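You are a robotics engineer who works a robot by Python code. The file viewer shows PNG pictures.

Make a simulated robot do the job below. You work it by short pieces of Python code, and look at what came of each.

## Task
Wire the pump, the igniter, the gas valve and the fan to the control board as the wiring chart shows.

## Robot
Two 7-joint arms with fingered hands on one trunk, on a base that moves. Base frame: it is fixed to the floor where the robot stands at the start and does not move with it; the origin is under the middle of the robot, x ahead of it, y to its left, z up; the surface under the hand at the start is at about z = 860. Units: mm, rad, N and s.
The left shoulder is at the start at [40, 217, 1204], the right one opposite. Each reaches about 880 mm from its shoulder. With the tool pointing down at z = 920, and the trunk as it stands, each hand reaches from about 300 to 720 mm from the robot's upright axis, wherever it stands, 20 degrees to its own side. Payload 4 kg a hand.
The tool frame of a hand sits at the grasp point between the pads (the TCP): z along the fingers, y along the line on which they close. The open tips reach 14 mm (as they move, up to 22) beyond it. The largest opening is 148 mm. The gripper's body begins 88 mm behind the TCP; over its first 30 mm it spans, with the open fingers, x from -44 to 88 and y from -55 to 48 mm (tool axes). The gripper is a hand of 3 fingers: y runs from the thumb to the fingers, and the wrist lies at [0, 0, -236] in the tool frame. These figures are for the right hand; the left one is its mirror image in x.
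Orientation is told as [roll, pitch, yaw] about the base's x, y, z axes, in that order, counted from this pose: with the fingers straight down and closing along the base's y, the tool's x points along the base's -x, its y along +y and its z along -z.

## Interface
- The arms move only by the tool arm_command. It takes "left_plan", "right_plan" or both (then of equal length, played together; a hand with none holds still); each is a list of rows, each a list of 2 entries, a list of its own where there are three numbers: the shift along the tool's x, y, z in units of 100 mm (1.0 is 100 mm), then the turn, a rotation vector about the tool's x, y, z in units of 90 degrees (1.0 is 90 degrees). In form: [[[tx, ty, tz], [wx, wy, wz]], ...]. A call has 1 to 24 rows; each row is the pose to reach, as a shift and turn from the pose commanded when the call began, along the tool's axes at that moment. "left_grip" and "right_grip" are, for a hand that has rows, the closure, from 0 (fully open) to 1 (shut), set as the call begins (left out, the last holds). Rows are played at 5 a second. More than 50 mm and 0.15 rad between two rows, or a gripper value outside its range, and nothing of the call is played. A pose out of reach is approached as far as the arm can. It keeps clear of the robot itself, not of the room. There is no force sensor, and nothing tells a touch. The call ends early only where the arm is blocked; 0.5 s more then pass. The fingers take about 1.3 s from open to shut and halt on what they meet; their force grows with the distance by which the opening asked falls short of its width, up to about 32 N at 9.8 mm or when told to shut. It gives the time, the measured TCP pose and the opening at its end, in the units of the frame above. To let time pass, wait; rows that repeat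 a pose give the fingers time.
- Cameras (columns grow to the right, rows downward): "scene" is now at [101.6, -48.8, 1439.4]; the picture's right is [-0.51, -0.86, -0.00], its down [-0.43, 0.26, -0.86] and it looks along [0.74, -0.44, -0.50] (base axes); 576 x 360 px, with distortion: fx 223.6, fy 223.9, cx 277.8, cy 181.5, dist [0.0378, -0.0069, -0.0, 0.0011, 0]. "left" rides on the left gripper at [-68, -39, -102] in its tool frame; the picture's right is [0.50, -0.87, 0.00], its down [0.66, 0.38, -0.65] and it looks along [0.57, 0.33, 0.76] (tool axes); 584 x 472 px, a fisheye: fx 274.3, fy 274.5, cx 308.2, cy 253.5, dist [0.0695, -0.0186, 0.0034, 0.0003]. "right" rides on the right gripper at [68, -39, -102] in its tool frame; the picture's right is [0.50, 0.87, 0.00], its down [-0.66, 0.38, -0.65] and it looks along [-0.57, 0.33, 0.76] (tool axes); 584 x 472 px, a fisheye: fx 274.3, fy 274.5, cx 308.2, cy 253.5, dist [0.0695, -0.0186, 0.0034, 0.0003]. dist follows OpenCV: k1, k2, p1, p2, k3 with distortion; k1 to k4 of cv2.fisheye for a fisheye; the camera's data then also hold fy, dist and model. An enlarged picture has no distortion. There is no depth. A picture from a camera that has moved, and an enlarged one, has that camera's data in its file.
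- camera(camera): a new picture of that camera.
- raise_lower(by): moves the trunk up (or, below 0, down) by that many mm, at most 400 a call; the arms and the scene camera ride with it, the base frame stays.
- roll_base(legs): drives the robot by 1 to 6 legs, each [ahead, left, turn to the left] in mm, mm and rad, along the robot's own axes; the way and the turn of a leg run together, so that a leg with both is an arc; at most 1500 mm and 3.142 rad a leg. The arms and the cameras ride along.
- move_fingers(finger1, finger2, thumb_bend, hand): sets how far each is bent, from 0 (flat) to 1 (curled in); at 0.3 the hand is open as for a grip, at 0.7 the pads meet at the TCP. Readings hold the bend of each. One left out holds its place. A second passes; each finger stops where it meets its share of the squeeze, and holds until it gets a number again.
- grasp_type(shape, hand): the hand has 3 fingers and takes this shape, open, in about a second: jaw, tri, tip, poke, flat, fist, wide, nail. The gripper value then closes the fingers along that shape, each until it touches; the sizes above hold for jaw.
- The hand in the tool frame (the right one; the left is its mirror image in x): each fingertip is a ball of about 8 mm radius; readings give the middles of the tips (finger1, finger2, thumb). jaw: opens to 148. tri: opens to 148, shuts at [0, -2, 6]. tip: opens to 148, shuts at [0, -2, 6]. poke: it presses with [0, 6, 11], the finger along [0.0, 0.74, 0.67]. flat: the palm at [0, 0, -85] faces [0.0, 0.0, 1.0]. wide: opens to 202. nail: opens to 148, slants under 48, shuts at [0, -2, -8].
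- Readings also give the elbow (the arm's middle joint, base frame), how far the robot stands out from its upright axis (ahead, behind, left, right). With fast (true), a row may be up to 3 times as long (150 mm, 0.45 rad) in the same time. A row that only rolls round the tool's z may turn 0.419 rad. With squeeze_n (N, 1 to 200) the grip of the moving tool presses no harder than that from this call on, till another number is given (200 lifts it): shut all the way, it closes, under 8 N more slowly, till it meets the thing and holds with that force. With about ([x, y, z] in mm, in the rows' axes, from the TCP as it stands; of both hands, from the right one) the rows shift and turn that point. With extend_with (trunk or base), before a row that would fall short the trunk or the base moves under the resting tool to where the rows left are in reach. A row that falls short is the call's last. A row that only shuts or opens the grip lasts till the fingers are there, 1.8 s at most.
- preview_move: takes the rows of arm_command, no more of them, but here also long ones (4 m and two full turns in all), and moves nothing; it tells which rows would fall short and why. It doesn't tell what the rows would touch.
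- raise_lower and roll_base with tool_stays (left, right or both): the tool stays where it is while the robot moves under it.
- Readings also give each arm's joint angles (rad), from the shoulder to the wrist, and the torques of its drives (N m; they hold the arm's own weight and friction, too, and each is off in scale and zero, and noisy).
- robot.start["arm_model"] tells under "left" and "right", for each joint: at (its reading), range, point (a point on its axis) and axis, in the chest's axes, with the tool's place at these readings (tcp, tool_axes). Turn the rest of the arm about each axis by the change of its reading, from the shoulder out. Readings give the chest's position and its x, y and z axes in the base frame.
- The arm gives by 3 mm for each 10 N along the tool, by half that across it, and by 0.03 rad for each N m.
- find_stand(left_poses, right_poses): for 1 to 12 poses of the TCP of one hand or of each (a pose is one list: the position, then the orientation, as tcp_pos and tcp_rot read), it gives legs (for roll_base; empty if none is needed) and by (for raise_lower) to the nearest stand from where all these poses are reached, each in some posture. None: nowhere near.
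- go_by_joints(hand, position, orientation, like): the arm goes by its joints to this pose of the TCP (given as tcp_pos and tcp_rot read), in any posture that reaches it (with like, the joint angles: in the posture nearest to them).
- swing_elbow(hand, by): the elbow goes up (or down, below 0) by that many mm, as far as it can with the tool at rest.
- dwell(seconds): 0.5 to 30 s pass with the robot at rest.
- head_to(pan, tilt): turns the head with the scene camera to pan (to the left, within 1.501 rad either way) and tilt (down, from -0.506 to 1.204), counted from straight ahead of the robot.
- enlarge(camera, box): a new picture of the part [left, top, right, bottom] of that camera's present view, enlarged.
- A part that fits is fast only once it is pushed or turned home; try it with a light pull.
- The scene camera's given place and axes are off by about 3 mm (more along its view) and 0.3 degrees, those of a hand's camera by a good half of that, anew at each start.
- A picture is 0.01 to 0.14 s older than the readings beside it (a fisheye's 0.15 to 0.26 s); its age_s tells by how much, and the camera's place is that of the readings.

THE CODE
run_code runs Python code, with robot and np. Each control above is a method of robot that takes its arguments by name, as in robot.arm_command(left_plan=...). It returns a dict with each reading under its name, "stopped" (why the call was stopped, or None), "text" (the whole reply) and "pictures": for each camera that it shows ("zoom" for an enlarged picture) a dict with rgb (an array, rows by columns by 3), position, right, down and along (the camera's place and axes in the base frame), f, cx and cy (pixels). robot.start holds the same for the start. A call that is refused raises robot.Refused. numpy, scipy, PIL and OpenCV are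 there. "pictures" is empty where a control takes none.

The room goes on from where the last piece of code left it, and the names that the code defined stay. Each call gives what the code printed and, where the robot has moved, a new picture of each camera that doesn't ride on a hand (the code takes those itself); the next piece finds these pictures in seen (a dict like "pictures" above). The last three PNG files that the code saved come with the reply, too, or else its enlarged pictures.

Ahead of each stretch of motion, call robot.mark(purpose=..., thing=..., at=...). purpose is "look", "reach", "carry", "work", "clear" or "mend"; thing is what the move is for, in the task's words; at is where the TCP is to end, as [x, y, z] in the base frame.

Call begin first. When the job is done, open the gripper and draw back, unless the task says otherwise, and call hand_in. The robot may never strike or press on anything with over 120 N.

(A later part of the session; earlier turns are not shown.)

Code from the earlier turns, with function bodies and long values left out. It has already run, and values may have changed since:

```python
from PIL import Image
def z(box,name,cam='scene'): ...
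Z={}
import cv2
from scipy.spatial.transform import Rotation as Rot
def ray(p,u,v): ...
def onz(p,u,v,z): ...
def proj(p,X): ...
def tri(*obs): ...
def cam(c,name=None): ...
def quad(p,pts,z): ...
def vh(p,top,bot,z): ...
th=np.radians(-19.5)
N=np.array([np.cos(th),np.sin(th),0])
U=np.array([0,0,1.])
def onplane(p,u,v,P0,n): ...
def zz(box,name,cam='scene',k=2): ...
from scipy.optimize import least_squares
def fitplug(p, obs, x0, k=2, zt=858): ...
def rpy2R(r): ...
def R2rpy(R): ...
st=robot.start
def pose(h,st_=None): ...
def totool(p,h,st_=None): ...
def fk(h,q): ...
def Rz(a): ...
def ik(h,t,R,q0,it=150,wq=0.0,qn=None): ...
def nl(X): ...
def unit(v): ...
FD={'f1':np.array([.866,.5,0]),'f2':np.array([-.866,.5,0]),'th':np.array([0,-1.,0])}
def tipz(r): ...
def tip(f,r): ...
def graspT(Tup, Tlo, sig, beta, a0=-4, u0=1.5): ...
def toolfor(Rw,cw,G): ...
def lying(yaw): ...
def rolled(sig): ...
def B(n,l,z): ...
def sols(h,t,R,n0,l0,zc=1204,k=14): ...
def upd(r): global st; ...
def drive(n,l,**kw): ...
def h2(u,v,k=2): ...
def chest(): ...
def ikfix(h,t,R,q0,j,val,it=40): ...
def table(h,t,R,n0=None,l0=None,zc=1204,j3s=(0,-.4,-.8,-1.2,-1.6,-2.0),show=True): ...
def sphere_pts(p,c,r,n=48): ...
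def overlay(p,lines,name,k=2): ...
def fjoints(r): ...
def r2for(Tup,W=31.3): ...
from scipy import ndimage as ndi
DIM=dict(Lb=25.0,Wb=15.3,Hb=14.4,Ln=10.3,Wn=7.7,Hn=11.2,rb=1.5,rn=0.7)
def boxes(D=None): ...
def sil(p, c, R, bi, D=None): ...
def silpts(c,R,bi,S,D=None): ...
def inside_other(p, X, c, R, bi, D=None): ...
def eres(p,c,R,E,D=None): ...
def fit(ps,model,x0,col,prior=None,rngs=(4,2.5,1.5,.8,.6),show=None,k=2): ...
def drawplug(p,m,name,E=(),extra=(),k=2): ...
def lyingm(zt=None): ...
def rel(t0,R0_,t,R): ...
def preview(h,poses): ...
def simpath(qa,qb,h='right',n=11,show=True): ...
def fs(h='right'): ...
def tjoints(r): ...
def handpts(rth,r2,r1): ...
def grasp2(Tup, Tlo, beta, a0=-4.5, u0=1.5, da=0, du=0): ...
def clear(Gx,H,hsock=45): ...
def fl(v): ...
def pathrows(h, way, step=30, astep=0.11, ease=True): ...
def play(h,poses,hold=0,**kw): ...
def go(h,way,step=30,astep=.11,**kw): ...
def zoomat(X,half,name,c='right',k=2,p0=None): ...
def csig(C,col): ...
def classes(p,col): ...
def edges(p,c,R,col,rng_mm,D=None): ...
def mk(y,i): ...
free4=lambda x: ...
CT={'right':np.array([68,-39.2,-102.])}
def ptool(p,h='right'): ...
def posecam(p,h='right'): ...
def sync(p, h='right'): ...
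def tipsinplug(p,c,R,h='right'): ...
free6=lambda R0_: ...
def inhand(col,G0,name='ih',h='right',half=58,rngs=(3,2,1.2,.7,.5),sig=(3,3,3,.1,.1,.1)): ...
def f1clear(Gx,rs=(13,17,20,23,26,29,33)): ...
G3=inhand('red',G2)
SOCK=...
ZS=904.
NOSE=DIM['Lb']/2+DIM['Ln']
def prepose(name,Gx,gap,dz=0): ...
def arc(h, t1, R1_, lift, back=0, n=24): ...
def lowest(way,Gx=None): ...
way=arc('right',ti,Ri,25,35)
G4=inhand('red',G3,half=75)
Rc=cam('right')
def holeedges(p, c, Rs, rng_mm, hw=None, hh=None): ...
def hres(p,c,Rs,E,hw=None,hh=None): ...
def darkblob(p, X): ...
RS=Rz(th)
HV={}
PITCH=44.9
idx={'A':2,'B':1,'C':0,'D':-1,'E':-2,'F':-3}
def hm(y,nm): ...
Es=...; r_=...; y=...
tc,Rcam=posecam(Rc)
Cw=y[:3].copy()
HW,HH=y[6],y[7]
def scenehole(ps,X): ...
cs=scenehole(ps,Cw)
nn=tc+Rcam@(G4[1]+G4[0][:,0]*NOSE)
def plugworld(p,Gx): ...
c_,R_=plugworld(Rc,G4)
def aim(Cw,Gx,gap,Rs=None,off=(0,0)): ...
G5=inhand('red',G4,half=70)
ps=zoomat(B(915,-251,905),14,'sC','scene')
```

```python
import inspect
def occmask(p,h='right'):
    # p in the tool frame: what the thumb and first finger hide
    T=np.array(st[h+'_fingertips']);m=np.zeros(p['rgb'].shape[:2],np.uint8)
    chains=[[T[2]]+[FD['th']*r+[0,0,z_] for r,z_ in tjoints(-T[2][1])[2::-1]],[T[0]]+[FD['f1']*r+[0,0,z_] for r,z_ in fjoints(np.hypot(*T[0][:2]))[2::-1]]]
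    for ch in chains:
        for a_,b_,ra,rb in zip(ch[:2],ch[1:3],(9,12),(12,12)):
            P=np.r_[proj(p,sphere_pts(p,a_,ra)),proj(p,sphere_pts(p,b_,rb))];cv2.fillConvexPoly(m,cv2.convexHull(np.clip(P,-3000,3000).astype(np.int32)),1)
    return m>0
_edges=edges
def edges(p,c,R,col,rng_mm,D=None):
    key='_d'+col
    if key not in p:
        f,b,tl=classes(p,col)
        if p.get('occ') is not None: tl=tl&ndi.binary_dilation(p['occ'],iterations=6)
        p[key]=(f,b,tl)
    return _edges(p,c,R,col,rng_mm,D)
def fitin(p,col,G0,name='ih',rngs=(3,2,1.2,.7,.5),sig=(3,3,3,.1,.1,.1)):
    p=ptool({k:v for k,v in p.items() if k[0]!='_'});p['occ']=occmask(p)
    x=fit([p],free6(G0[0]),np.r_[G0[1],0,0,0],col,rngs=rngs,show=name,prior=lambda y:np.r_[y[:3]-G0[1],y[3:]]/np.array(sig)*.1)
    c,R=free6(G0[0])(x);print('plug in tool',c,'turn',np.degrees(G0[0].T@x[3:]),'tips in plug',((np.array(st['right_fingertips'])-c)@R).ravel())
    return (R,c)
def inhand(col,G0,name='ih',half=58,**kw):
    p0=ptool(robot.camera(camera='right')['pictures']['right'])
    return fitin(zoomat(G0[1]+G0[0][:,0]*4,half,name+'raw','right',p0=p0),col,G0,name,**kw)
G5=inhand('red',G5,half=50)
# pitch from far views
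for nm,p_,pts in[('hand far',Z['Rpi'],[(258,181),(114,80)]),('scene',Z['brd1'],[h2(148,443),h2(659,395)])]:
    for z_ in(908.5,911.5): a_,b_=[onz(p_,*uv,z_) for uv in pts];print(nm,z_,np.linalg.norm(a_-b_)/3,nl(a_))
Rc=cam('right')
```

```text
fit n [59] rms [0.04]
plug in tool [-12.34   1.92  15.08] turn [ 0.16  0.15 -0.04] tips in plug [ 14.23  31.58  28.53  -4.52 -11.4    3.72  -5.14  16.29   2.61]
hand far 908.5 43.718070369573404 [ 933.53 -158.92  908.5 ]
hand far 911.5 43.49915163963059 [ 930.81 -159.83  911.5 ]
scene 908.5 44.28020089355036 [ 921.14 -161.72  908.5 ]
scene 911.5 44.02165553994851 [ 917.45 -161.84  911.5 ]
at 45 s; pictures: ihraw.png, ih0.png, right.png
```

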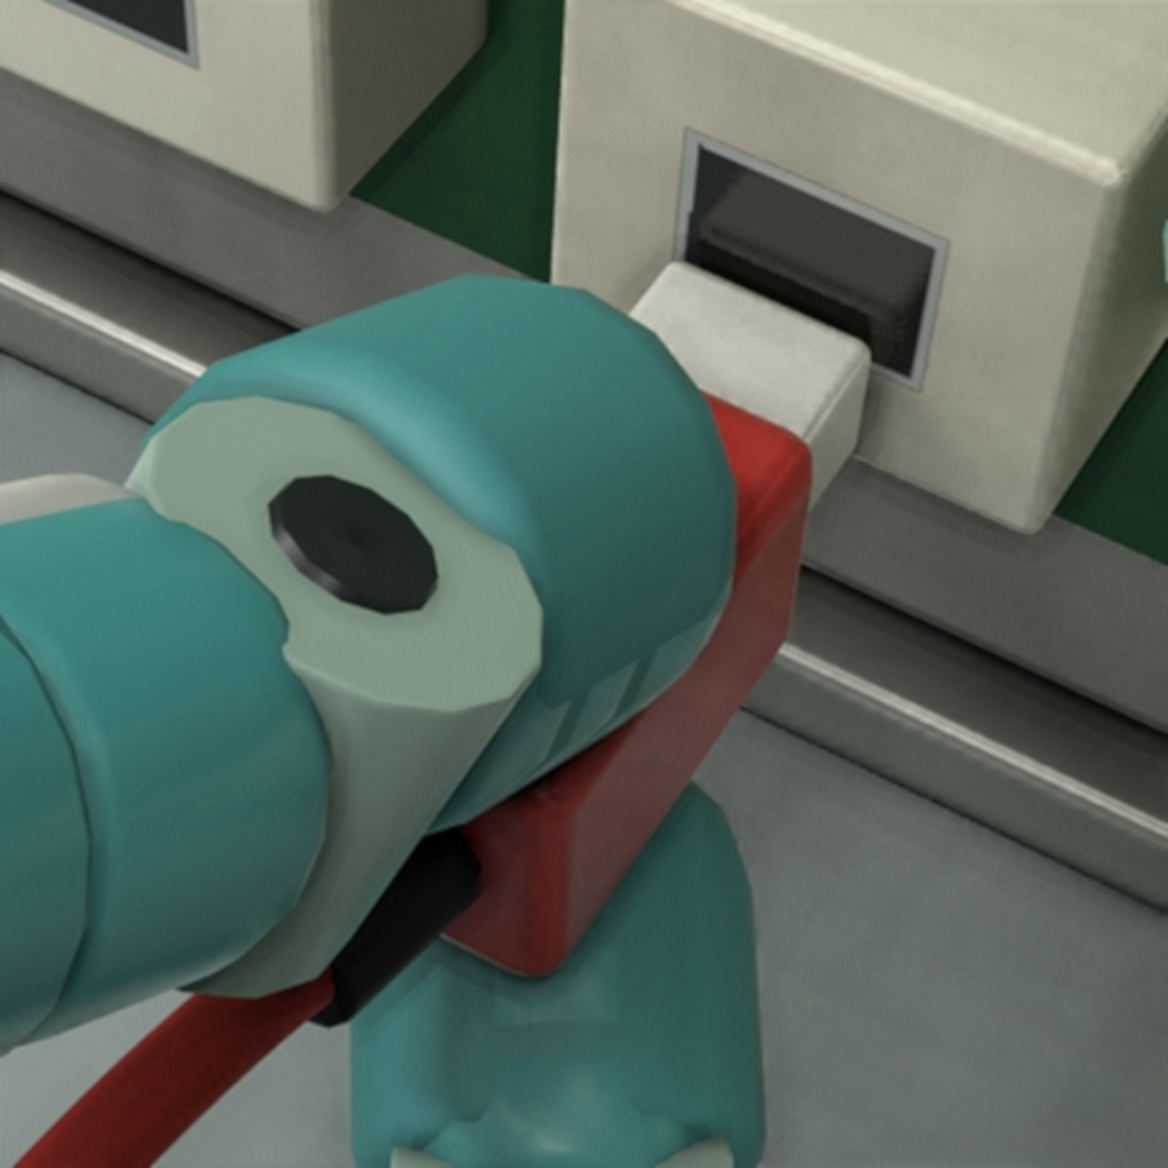

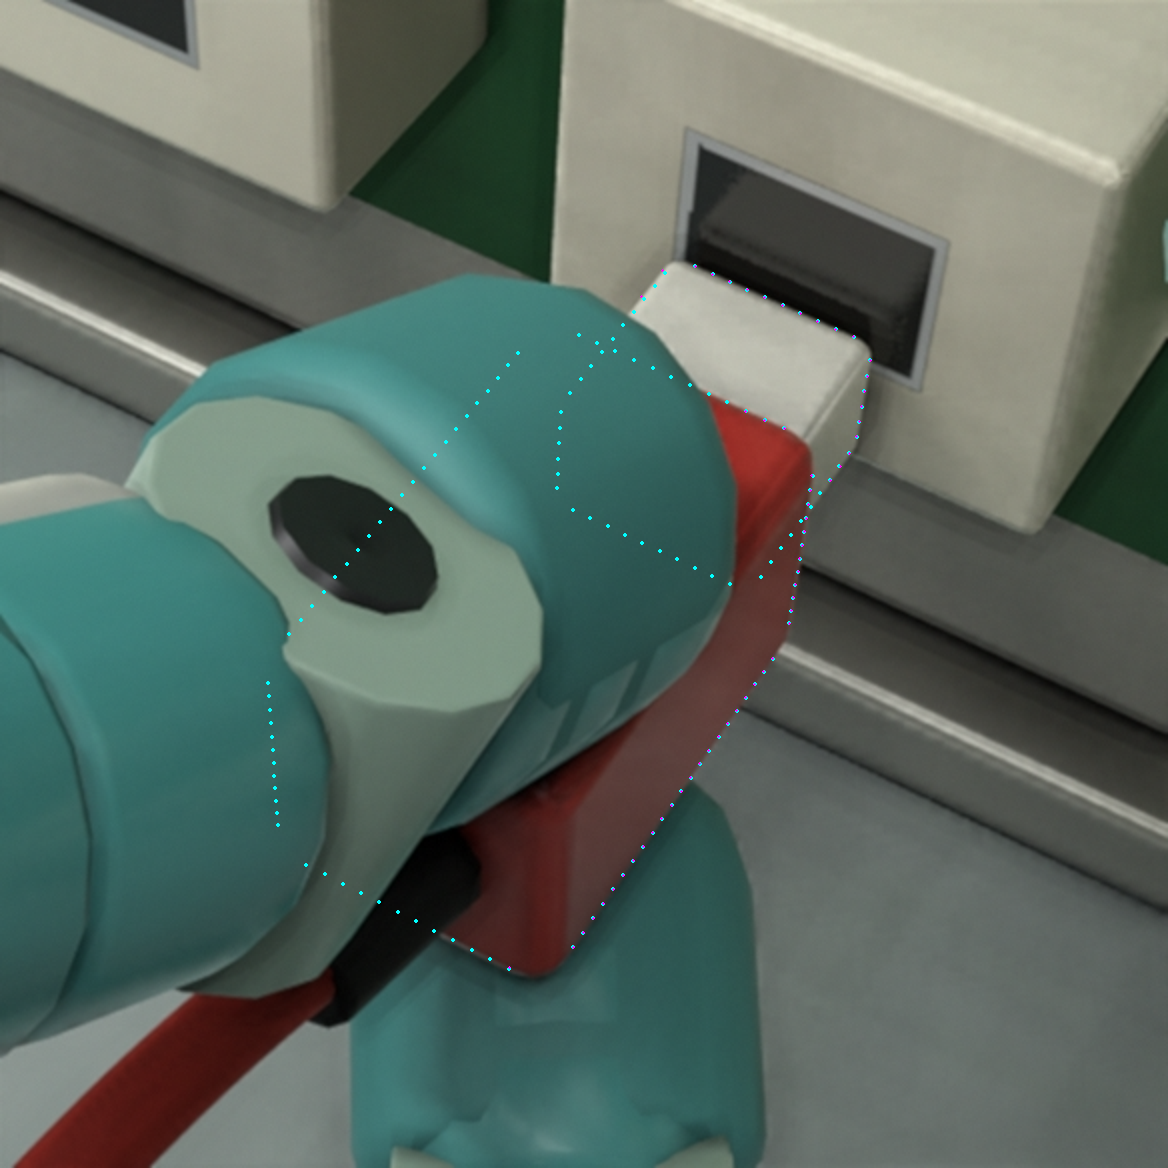

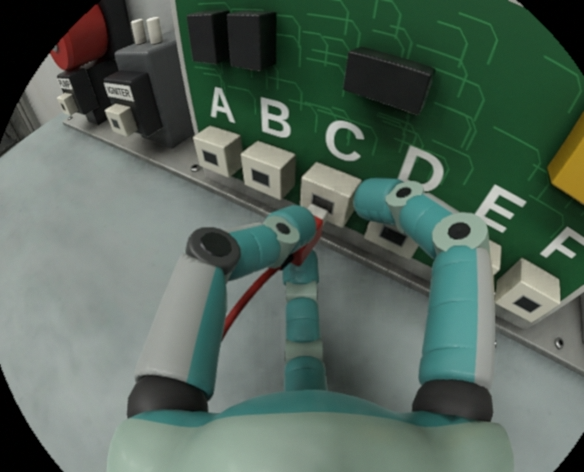

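```python
PITCH=44.0;HW,HH=13.2,9.07
def fitboard(p0,names,ref,X0,rot=True):
    HV={}
    def hm(y,nm):
        Rs=Rot.from_rotvec(y[3:6]).as_matrix()@RS;return y[:3]+Rs[:,1]*(PITCH*(idx[nm]-idx[ref]) if nm in idx else 0),Rs
    y=np.r_[X0,0,0,0]
    for nm in names:
        X=hm(y,nm)[0];p=robot.enlarge(camera='right',box=boxat(p0,X,32))['pictures']['zoom']
        try: HV[nm]=(p,darkblob(p,X))
        except TypeError: print('no hole',nm)
    y=least_squares(lambda z_:np.r_[np.concatenate([proj(HV[n][0],hm(z_,n)[0])[0]-HV[n][1] for n in HV]),z_[3:6]*600,(z_[:3]-X0)*.3],y).x
    for rg in(1.2,.6,.4):
        Es={n:holeedges(HV[n][0],*hm(y,n),rg) for n in HV}
        r_=least_squares(lambda y:np.r_[np.concatenate([hres(HV[n][0],*hm(y,n),Es[n]) for n in HV]),y[3:6]*(10 if rot else 300)],y,loss='soft_l1',f_scale=.1);y=r_.x
    print('holes',{n:len(E) for n,E in Es.items()},'rms %.2f'%np.sqrt(np.mean(r_.fun**2)),ref,nl(y[:3]),'rot',np.degrees(Rz(-th)@y[3:6]))
    return hm(y,ref)
def boxat(p0,X,half):
    u,v=proj(p0,X)[0];H_,W_=p0['rgb'].shape[:2];u=min(max(u,half),W_-half);v=min(max(v,half),H_-half);return fl([u-half,v-half,u+half,v+half])
Cw,Rs=fitboard(Rc,'ABF','C',B(928,-249.5,910))
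c_,R_=plugworld(Rc,G5);top=c_+R_[:,0]*NOSE+R_[:,1]*DIM['Wn']/2
print('hand only: nose centre - hole',nl(c_+R_[:,0]*NOSE-Cw))
pw=Z['ihraw'];ps=Z['sC'];cs=scenehole(ps,Cw+[0,0,-9]) if False else None
Xs=onplane(ps,*h2(571,292.5),Cw,N)   # middle of the hole's top edge in the head picture
shift=(Cw+U*HH/2)-Xs;ps2=dict(ps);ps2['position']=ps['position']+shift
X,e_=tri((pw,*proj(pw,top-R_[:,0]*.3)[0]),(ps2,*h2(565.5,334)));print('two views',nl(X-U*3.85-Cw),e_)
for uv,uvm in[((678,262),(698,235)),((868,348),(886,320))]:
    F_=onplane(pw,*h2(*np.mean([uv,uvm],0)),Cw,N);o,d=ray(pw,*h2(*uv));A_=np.c_[d,N];s_=np.linalg.lstsq(A_,F_-o,rcond=None)[0];print('mirror',nl(F_-Cw),'gap',s_[1])
im=Image.fromarray(Z['sC']['rgb']).crop((240,130,340,192)).resize((1200,744),Image.BICUBIC);im.save('crop.png')
im=Image.fromarray(np.clip(Z['ihraw']['rgb'][50:230,310:490].astype(float)*2.5,0,255).astype(np.uint8)).resize((900,900),Image.BICUBIC);im.save('crop2.png')
```

```text
holes {'A': 44, 'B': 44, 'F': 42} rms 0.06 C [ 927.6  -250.01  911.06] rot [-0.08  0.38  0.13]
hand only: nose centre - hole [-2.42  0.29 -4.23]
two views [-0.78  1.13 -6.61] [0.2, 0.2]
mirror [ 0.    6.52 -2.48] gap 1.1171151002600952
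mirror [-0.   -4.47 -2.54] gap 1.0993835384876114
at 45 s; pictures: crop.png, crop2.png
```

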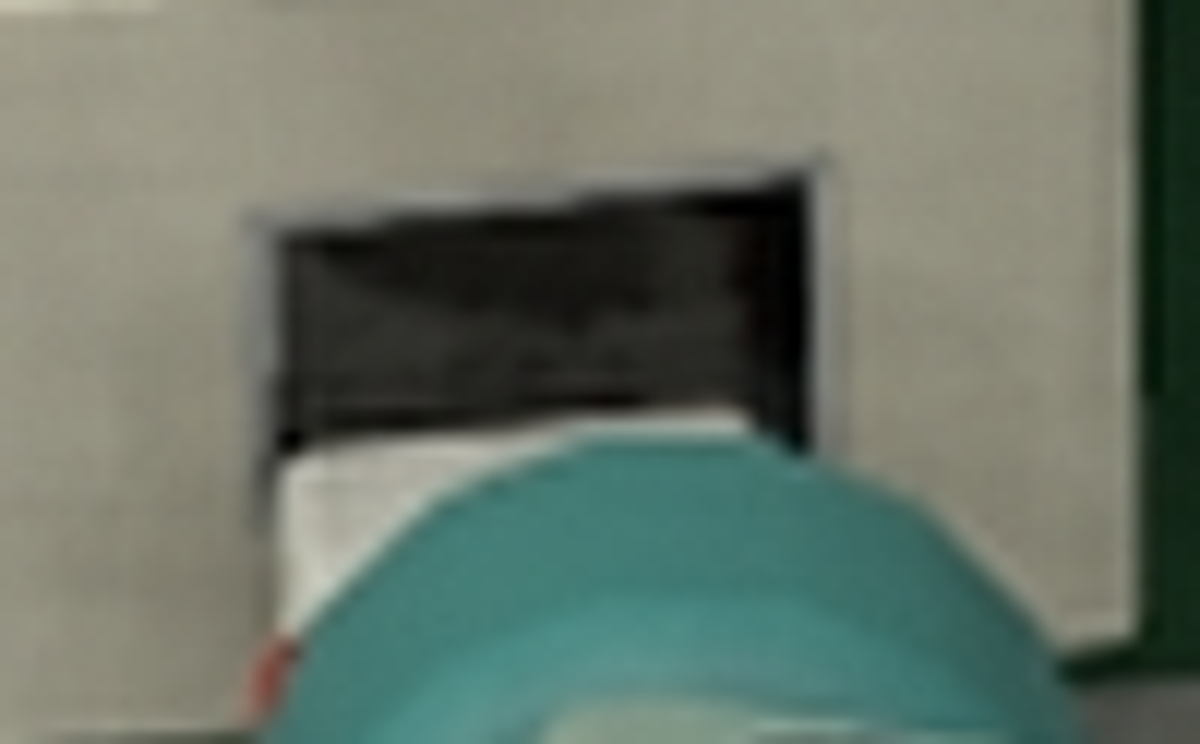

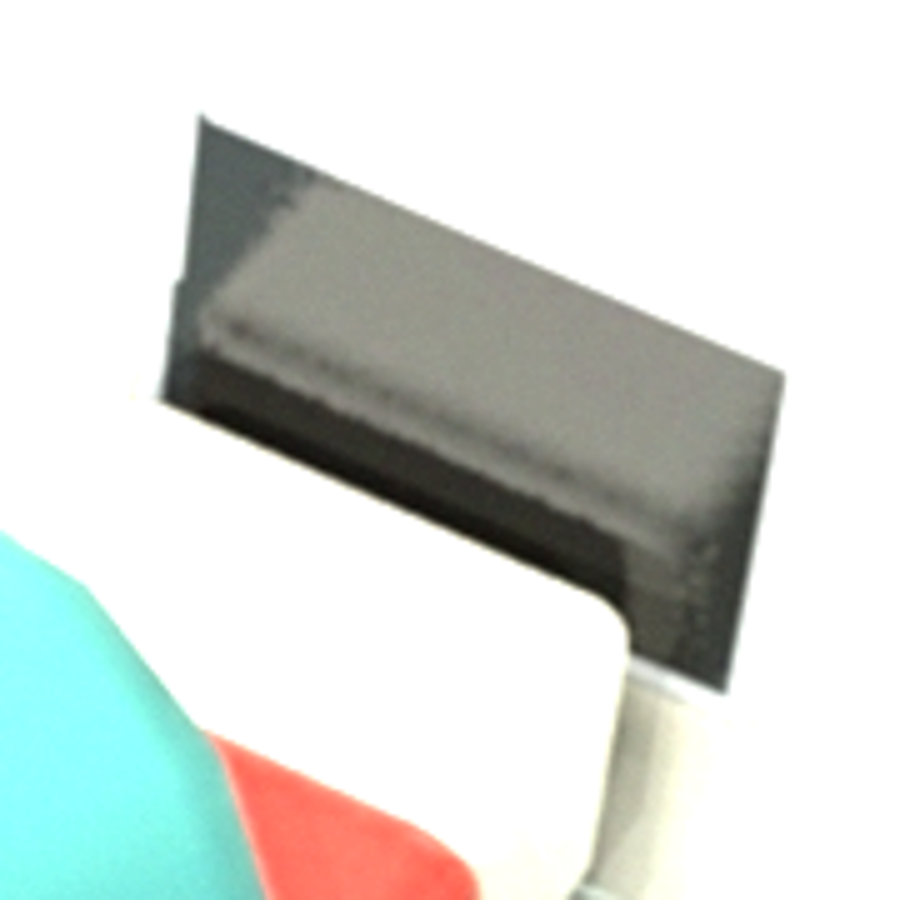

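```python
def nudge(dn=0,dl=0,dz=0,steps=1,rot=None,about=None,h='right',**kw):
    t,R=pose(h);d=B(dn,dl,dz);out=[]
    for s_ in np.arange(1,steps+1)/steps:
        Q=Rot.from_rotvec(np.zeros(3) if rot is None else Rz(th)@np.radians(rot)*s_).as_matrix();a_=t if about is None else t+R@about
        out.append((a_+Q@(t-a_)+d*s_,Q@R))
    return play(h,out,**kw)
def look(Gx,sock,half=42):
    p0=robot.camera(camera='right')['pictures']['right'];t,R=posecam(p0);X=t+R@(Gx[1]+Gx[0][:,0]*NOSE)
    ph=zoomat(X,half,'lh','right',p0=p0);ps=zoomat(B(*SOCK[sock],902),7,'ls','scene');return p0,ph,ps
nudge(-.8,-1.05,6.3,2)
Rc,ph,ps=look(G5,'C')
```

```text
t 45.5 at [ 891.41 -258.47  928.  ] err [-1.84  1.6   0.2 ] rot err deg [0. 0. 0.] q [ 0.52  0.25 -0.45  1.37  0.83 -0.52  1.89] elbow z 963.7
at 46 s; pictures: scene, lh.png, ls.png
```

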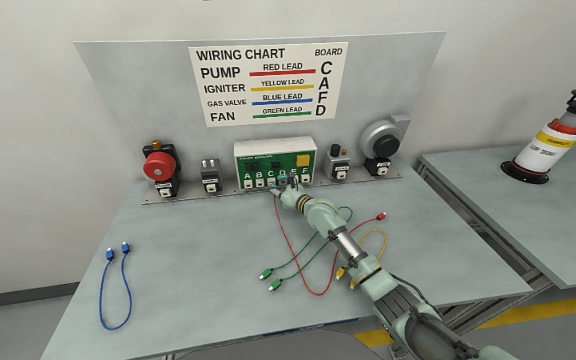

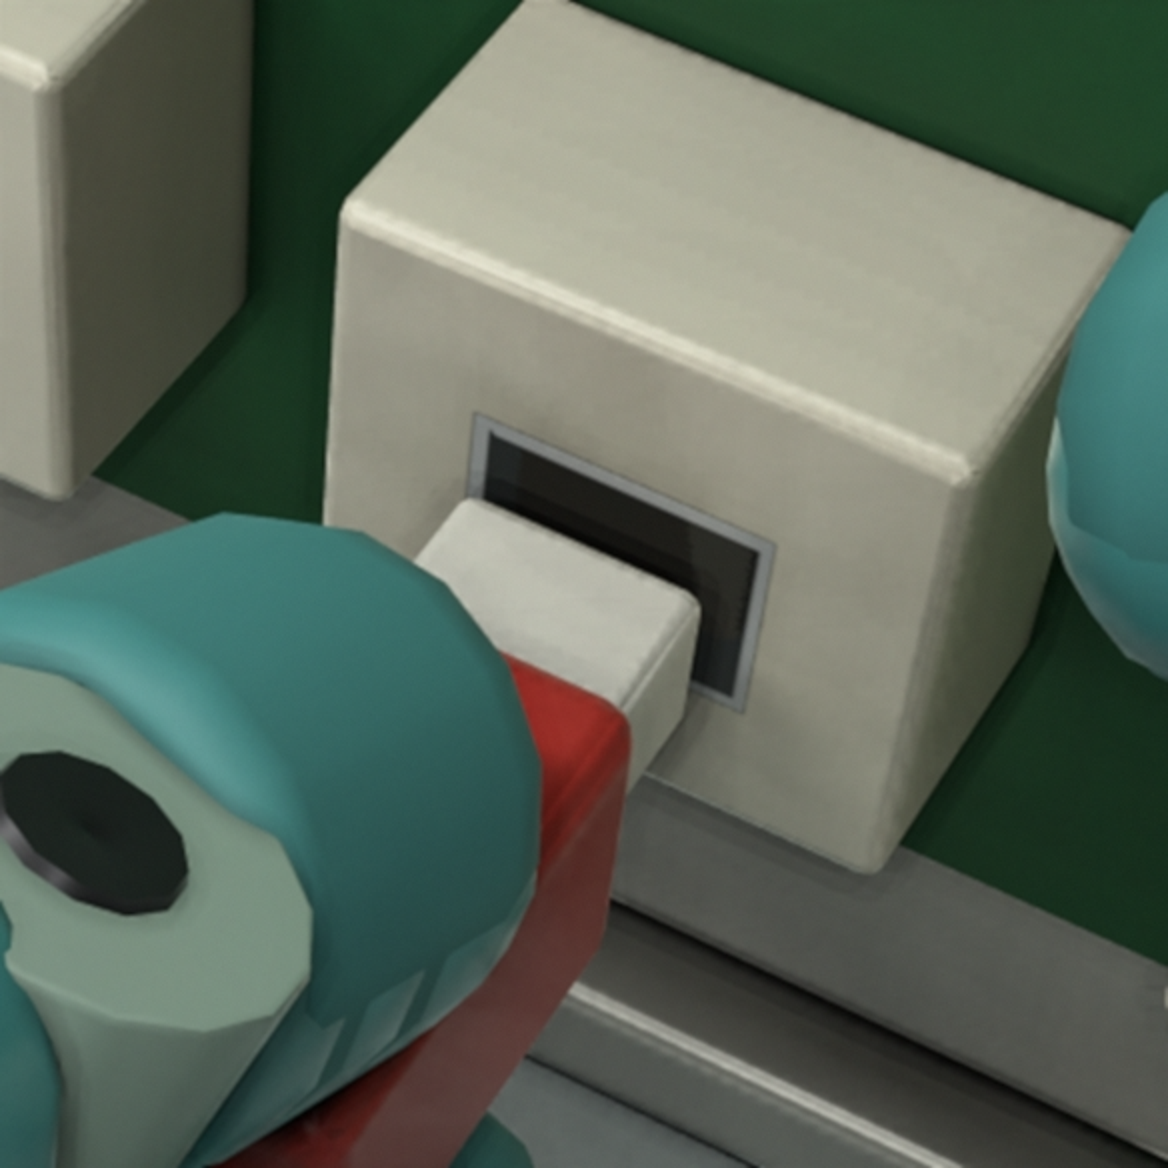

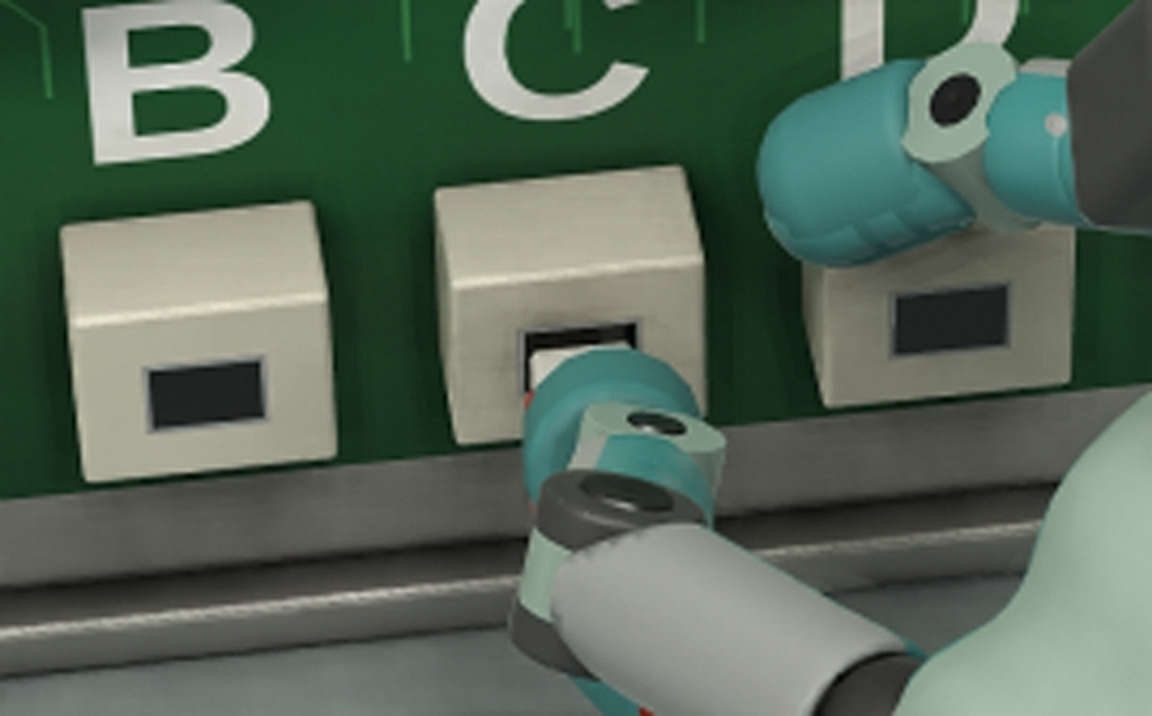

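```python
def deepen(Gx,d):
    nose=Gx[1]+Gx[0][:,0]*NOSE;return (Gx[0],Gx[1]+unit(nose-CT['right'])*d)
G6=deepen(G5,2.6)
Cw,Rs=fitboard(Rc,'ABF','C',B(927.6,-250,911))
c_,R_=plugworld(Rc,G6);print('hand: nose - hole',nl(c_+R_[:,0]*NOSE-Cw),'turn',np.degrees(Rz(-th)@Rot.from_matrix(R_@(Rs@Rot.from_euler('x',np.pi/2).as_matrix()).T).as_rotvec()))
def twoview(ph,top,Cw,ps,uv_hole,uv_nose):
    Xs=onplane(ps,*h2(*uv_hole),Cw,N);ps2=dict(ps);ps2['position']=ps['position']+(Cw+U*HH/2)-Xs
    X,e_=tri((ph,*proj(ph,top)[0]),(ps2,*h2(*uv_nose)));print('two views',nl(X-U*3.85-Cw),e_)
twoview(ph,c_+R_[:,0]*(NOSE-.3)+R_[:,1]*3.85,Cw,ps,(580.5,328),(580,347))
```

```text
holes {'A': 44, 'B': 43, 'F': 42} rms 0.06 C [ 926.52 -249.41  912.31] rot [-0.02  0.24  0.09]
hand: nose - hole [-1.95  0.41 -0.8 ] turn [ 0.25 -0.84  0.22]
two views [-2.42  0.32 -0.4 ] [0.2, 0.2]
at 46 s; pictures: 125_zoom.png, 126_zoom.png, 127_zoom.png
```

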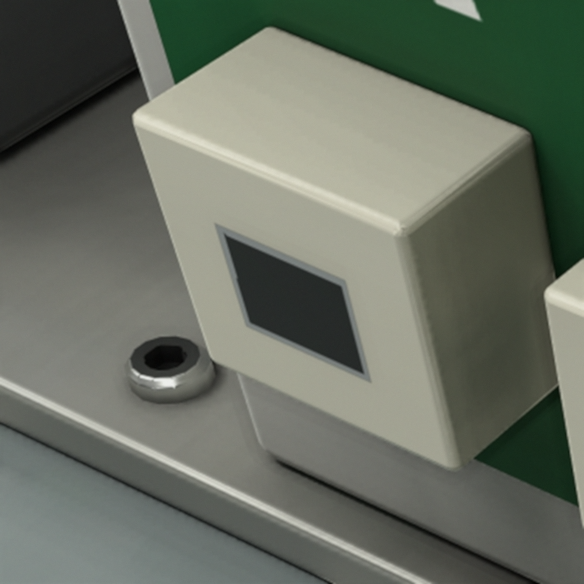

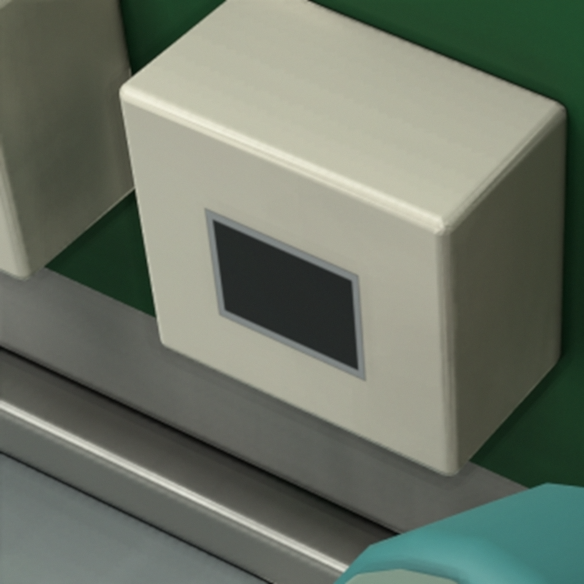

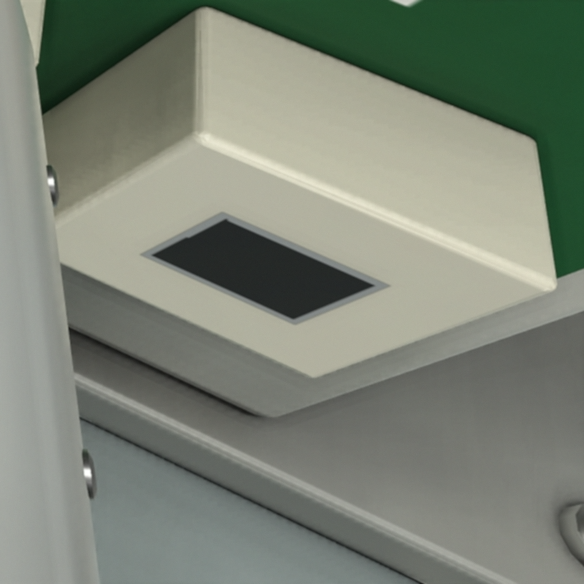

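```python
robot.mark(purpose='work',thing='red lead plug into board socket C',at=fl(pose('right')[0]+N*13))
t,R=pose('right')
play('right',[(t+B(1,-.35,.6),R),(t+B(3,-.35,.6),R),(t+B(5,-.35,.6),R),(t+B(7,-.35,.6),R)]);fs()
print(st['right_joint torques'])
Rc=robot.camera(camera='right')['pictures']['right']
Cw,Rs=fitboard(Rc,'ABF','C',B(927.6,-250,911))
c_,R_=plugworld(Rc,G6);print('hand (if no slip): nose - hole',nl(c_+R_[:,0]*NOSE-Cw))
Rc,ph,ps=look(G5,'C',55)
```

```text
t 46.7 at [ 897.01 -260.2   929.  ] err [-1.4  -1.38  0.4 ] rot err deg [-0.05  0.07  0.14] q [ 0.55  0.25 -0.46  1.34  0.85 -0.5   1.88] elbow z 969.7
t 46.7 bend [0.56, 0.59, 0.7] tips [[29.0, 16.9, 6.1], [-24.3, 7.2, 13.3], [0.4, -4.6, 5.4]] open 20.7
[17.71, 1.35, 3.79, 5.36, 0.13, 1.21, 0.01]
holes {'A': 44, 'B': 43, 'F': 42} rms 0.06 C [ 927.48 -249.44  911.43] rot [-0.06  0.41  0.12]
hand (if no slip): nose - hole [3.53 0.24 1.2 ]
at 47 s; pictures: scene, lh.png, ls.png
```

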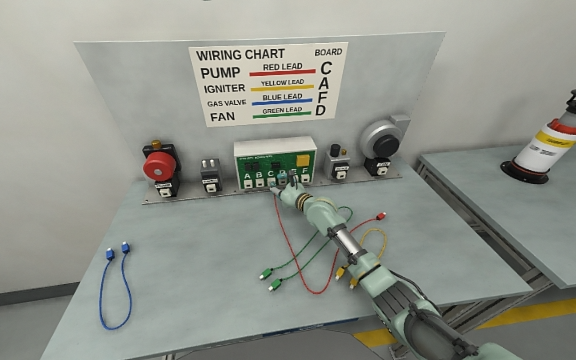

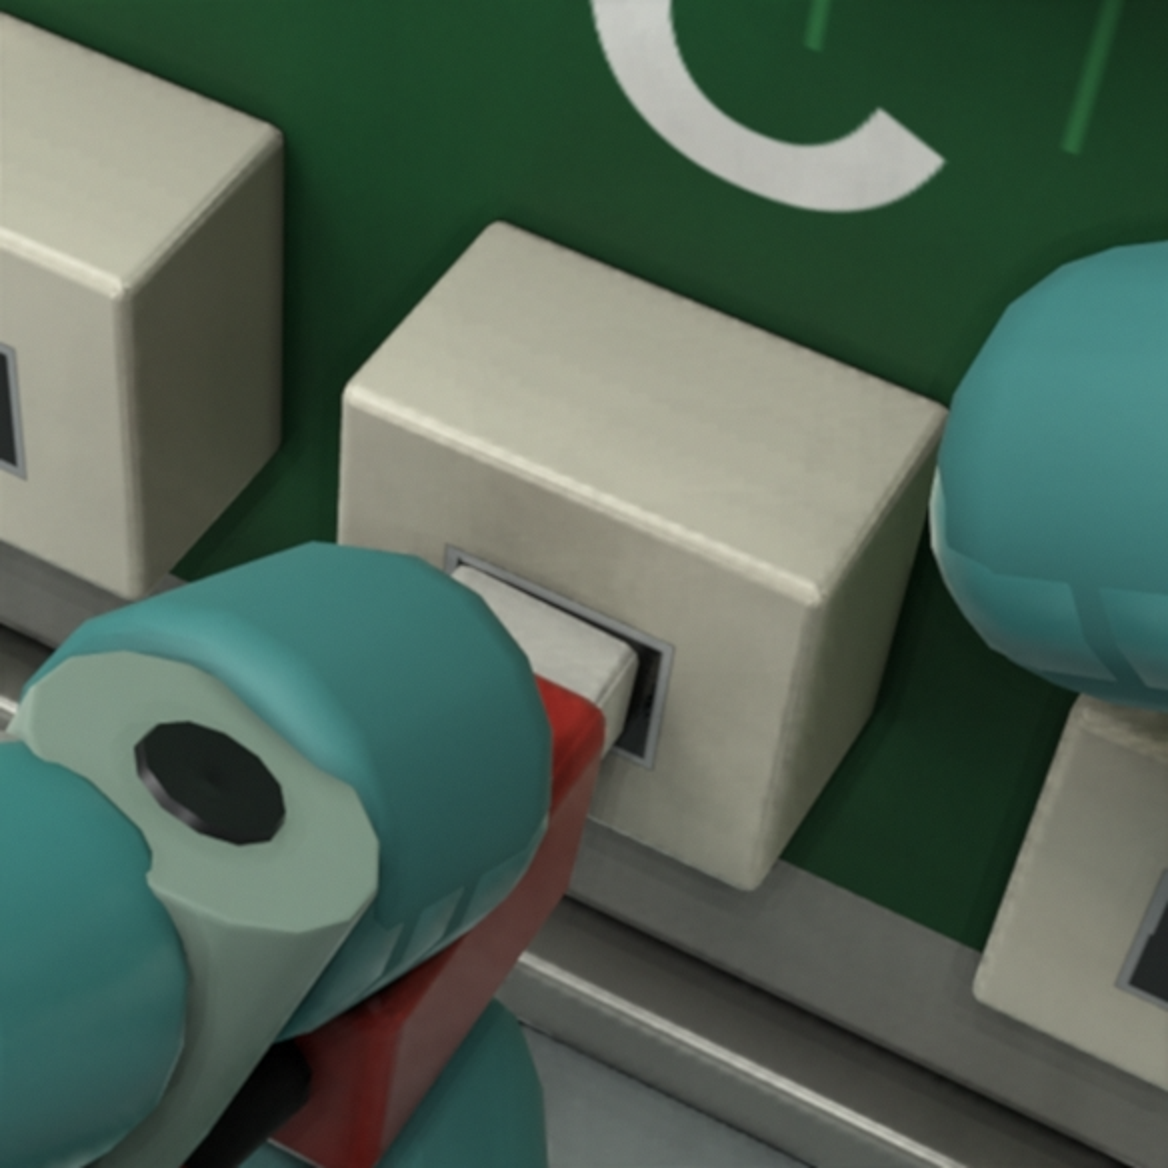

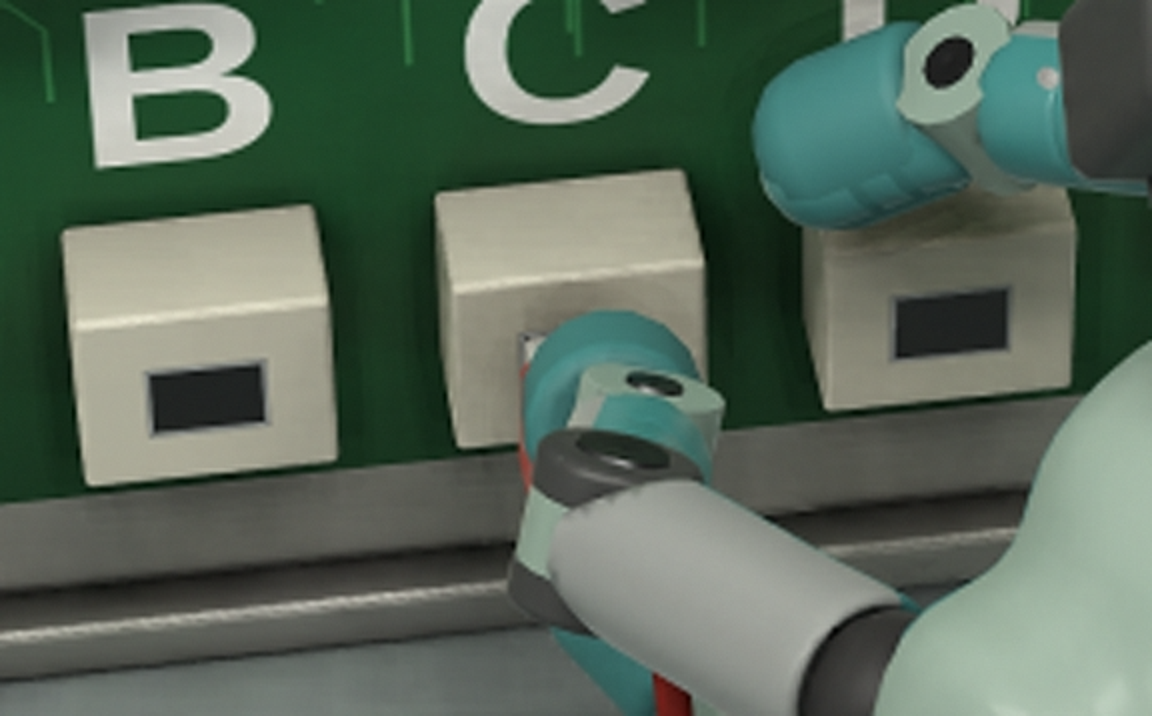

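```python
def fitbody(p,col,G0,name='ih',sig=(1,1,1,.05,.05,.05),rngs=(2.5,1.5,1,.6,.5),depth=None):
    # for a plug that is partly in its socket: the nose's front end is left out; depth along the view is held
    p=ptool({k:v for k,v in p.items() if k[0]!='_'});p['occ']=occmask(p)
    global edges
    old=edges;edges=lambda *a,**k:[e_ for e_ in old(*a,**k) if e_[0]==0 or e_[1][0][0]<-.1]
    v=unit(G0[1]-CT['right'])
    try: x=fit([p],free6(G0[0]),np.r_[G0[1],0,0,0],col,rngs=rngs,show=name,prior=lambda y:np.r_[np.r_[y[:3]-G0[1],y[3:]]/np.array(sig)*.1,(y[:3]-G0[1])@v*1.])
    finally: edges=old
    c,R=free6(G0[0])(x);print('shift (a,up,right)',G0[0].T@(c-G0[1]),'turn',np.degrees(G0[0].T@x[3:]));return (R,c)
pz=zoomat(plugworld(Rc,G5)[0]+N*4,50,'ihraw','right',p0=Rc)
G7=fitbody(pz,'red',G5)
c_,R_=plugworld(Rc,deepen(G7,2.6));print('nose - hole',nl(c_+R_[:,0]*NOSE-Cw),'turn',np.degrees(Rz(-th)@Rot.from_matrix(R_@(Rs@Rot.from_euler('x',np.pi/2).as_matrix()).T).as_rotvec()))
```

```text
fit n [37] rms [0.02]
shift (a,up,right) [-0.79 -0.44 -0.31] turn [ 2.48  0.94 -3.2 ]
nose - hole [ 2.68  0.96 -0.52] turn [2.67 2.37 1.24]
at 47 s; pictures: ihraw.png, ih0.png
```

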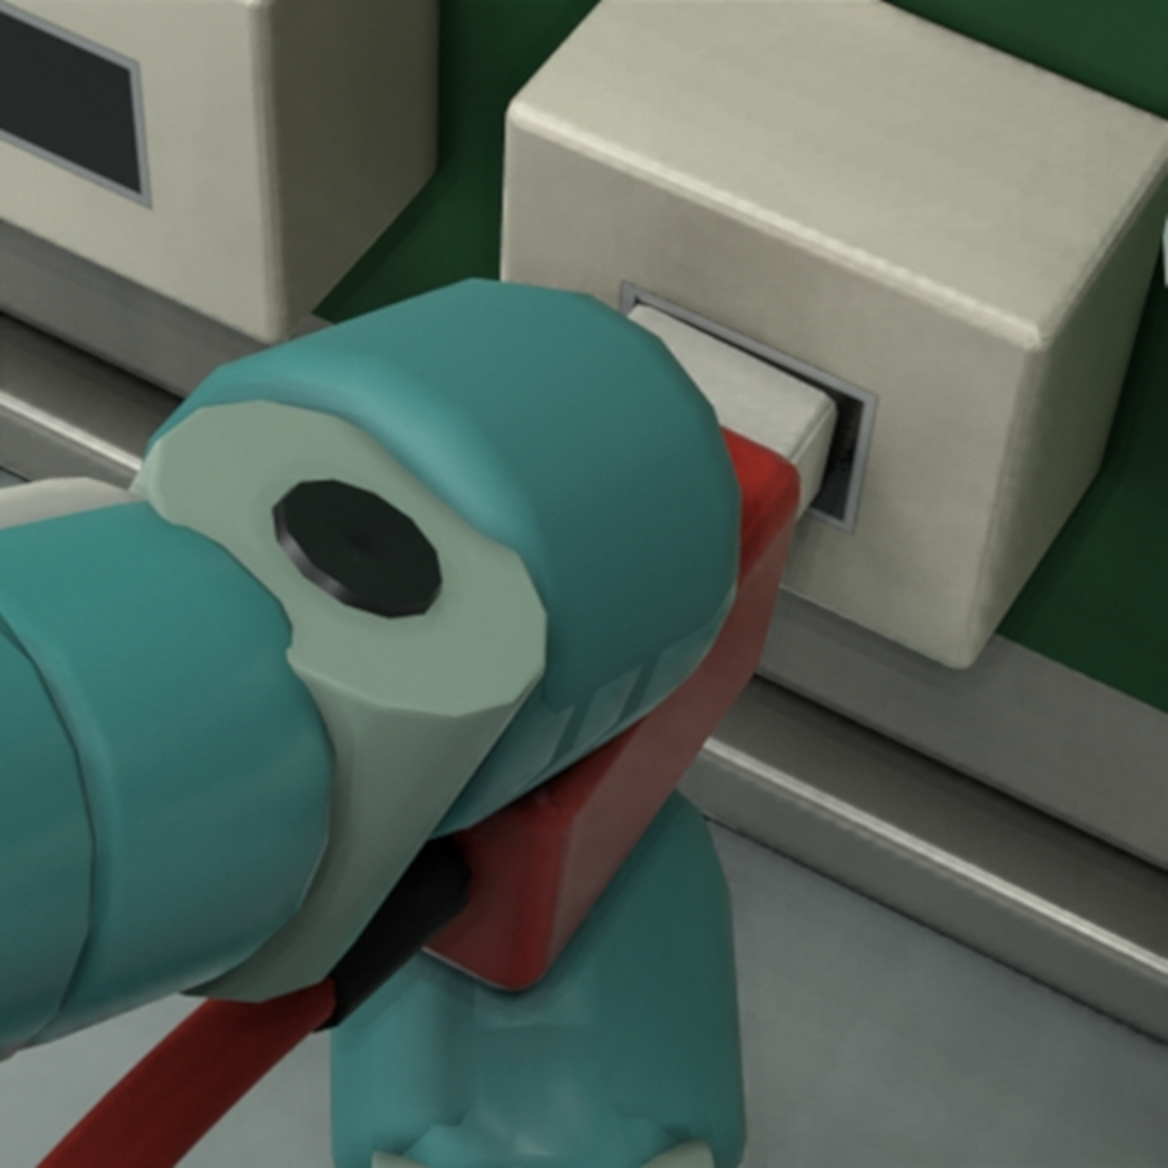

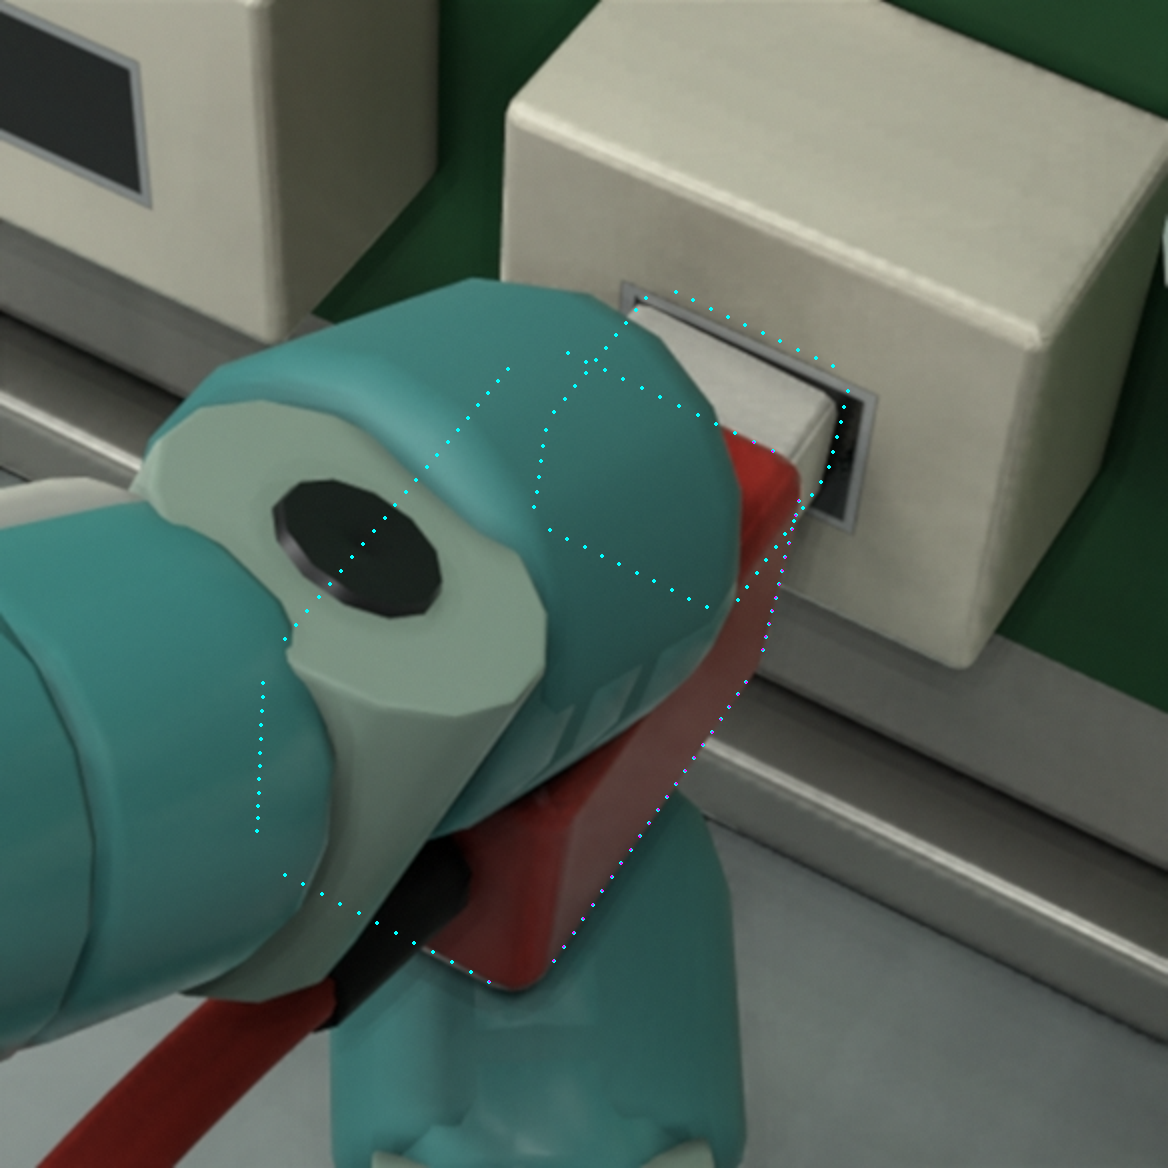

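```python
def status(col,Gref,sock,names,Gprev=None,dd=2.6,show='ih'):
    global Cw,Rs,Rc
    Rc=robot.camera(camera='right')['pictures']['right']
    Cw,Rs=fitboard(Rc,names,sock,Cw)
    c_,R_=plugworld(Rc,deepen(Gref,dd));print('if no slip: nose - hole',nl(c_+R_[:,0]*NOSE-Cw))
    pz=zoomat(plugworld(Rc,Gref)[0]+N*4,50,'ihraw','right',p0=Rc)
    Gn=fitbody(pz,col,Gprev or Gref,name=show)
    c_,R_=plugworld(Rc,deepen(Gn,dd));print('nose - hole',nl(c_+R_[:,0]*NOSE-Cw),'shoulder - hole',nl(c_+R_[:,0]*DIM['Lb']/2-Cw),'turn',np.degrees(Rz(-th)@Rot.from_matrix(R_@(Rs@Rot.from_euler('x',np.pi/2).as_matrix()).T).as_rotvec()))
    return Gn
t,R=pose('right')
play('right',[(t+B(.5,-.7,-.9),R),(t+B(2.5,-.7,-.9),R),(t+B(4.5,-.7,-.9),R)]);fs();print(st['right_joint torques'])
G8=status('red',G5,'C','ABF',G7)
```

```text
t 47.7 at [ 902.16 -260.07  927.4 ] err [ 0.65  0.83 -0.7 ] rot err deg [0.17 0.05 0.04] q [ 0.56  0.26 -0.48  1.32  0.87 -0.49  1.86] elbow z 974.2
t 47.7 bend [0.56, 0.59, 0.71] tips [[29.0, 16.9, 6.1], [-24.0, 7.2, 12.5], [0.1, -4.4, 3.6]] open 20.6
[18.31, 1.17, 3.99, 5.38, 0.12, 1.18, 0.04]
holes {'A': 44, 'B': 43, 'F': 42} rms 0.06 C [ 927.39 -249.31  911.83] rot [-0.    0.28  0.14]
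if no slip: nose - hole [ 7.34 -1.36  0.33]
fit n [29] rms [0.01]
shift (a,up,right) [-1.7  -1.29  0.04] turn [-0.79  3.82  2.34]
nose - hole [ 4.66  0.83 -1.62] shoulder - hole [-5.35 -0.08 -1.58] turn [2.09 0.04 5.02]
at 48 s; pictures: scene, ihraw.png, ih0.png
```

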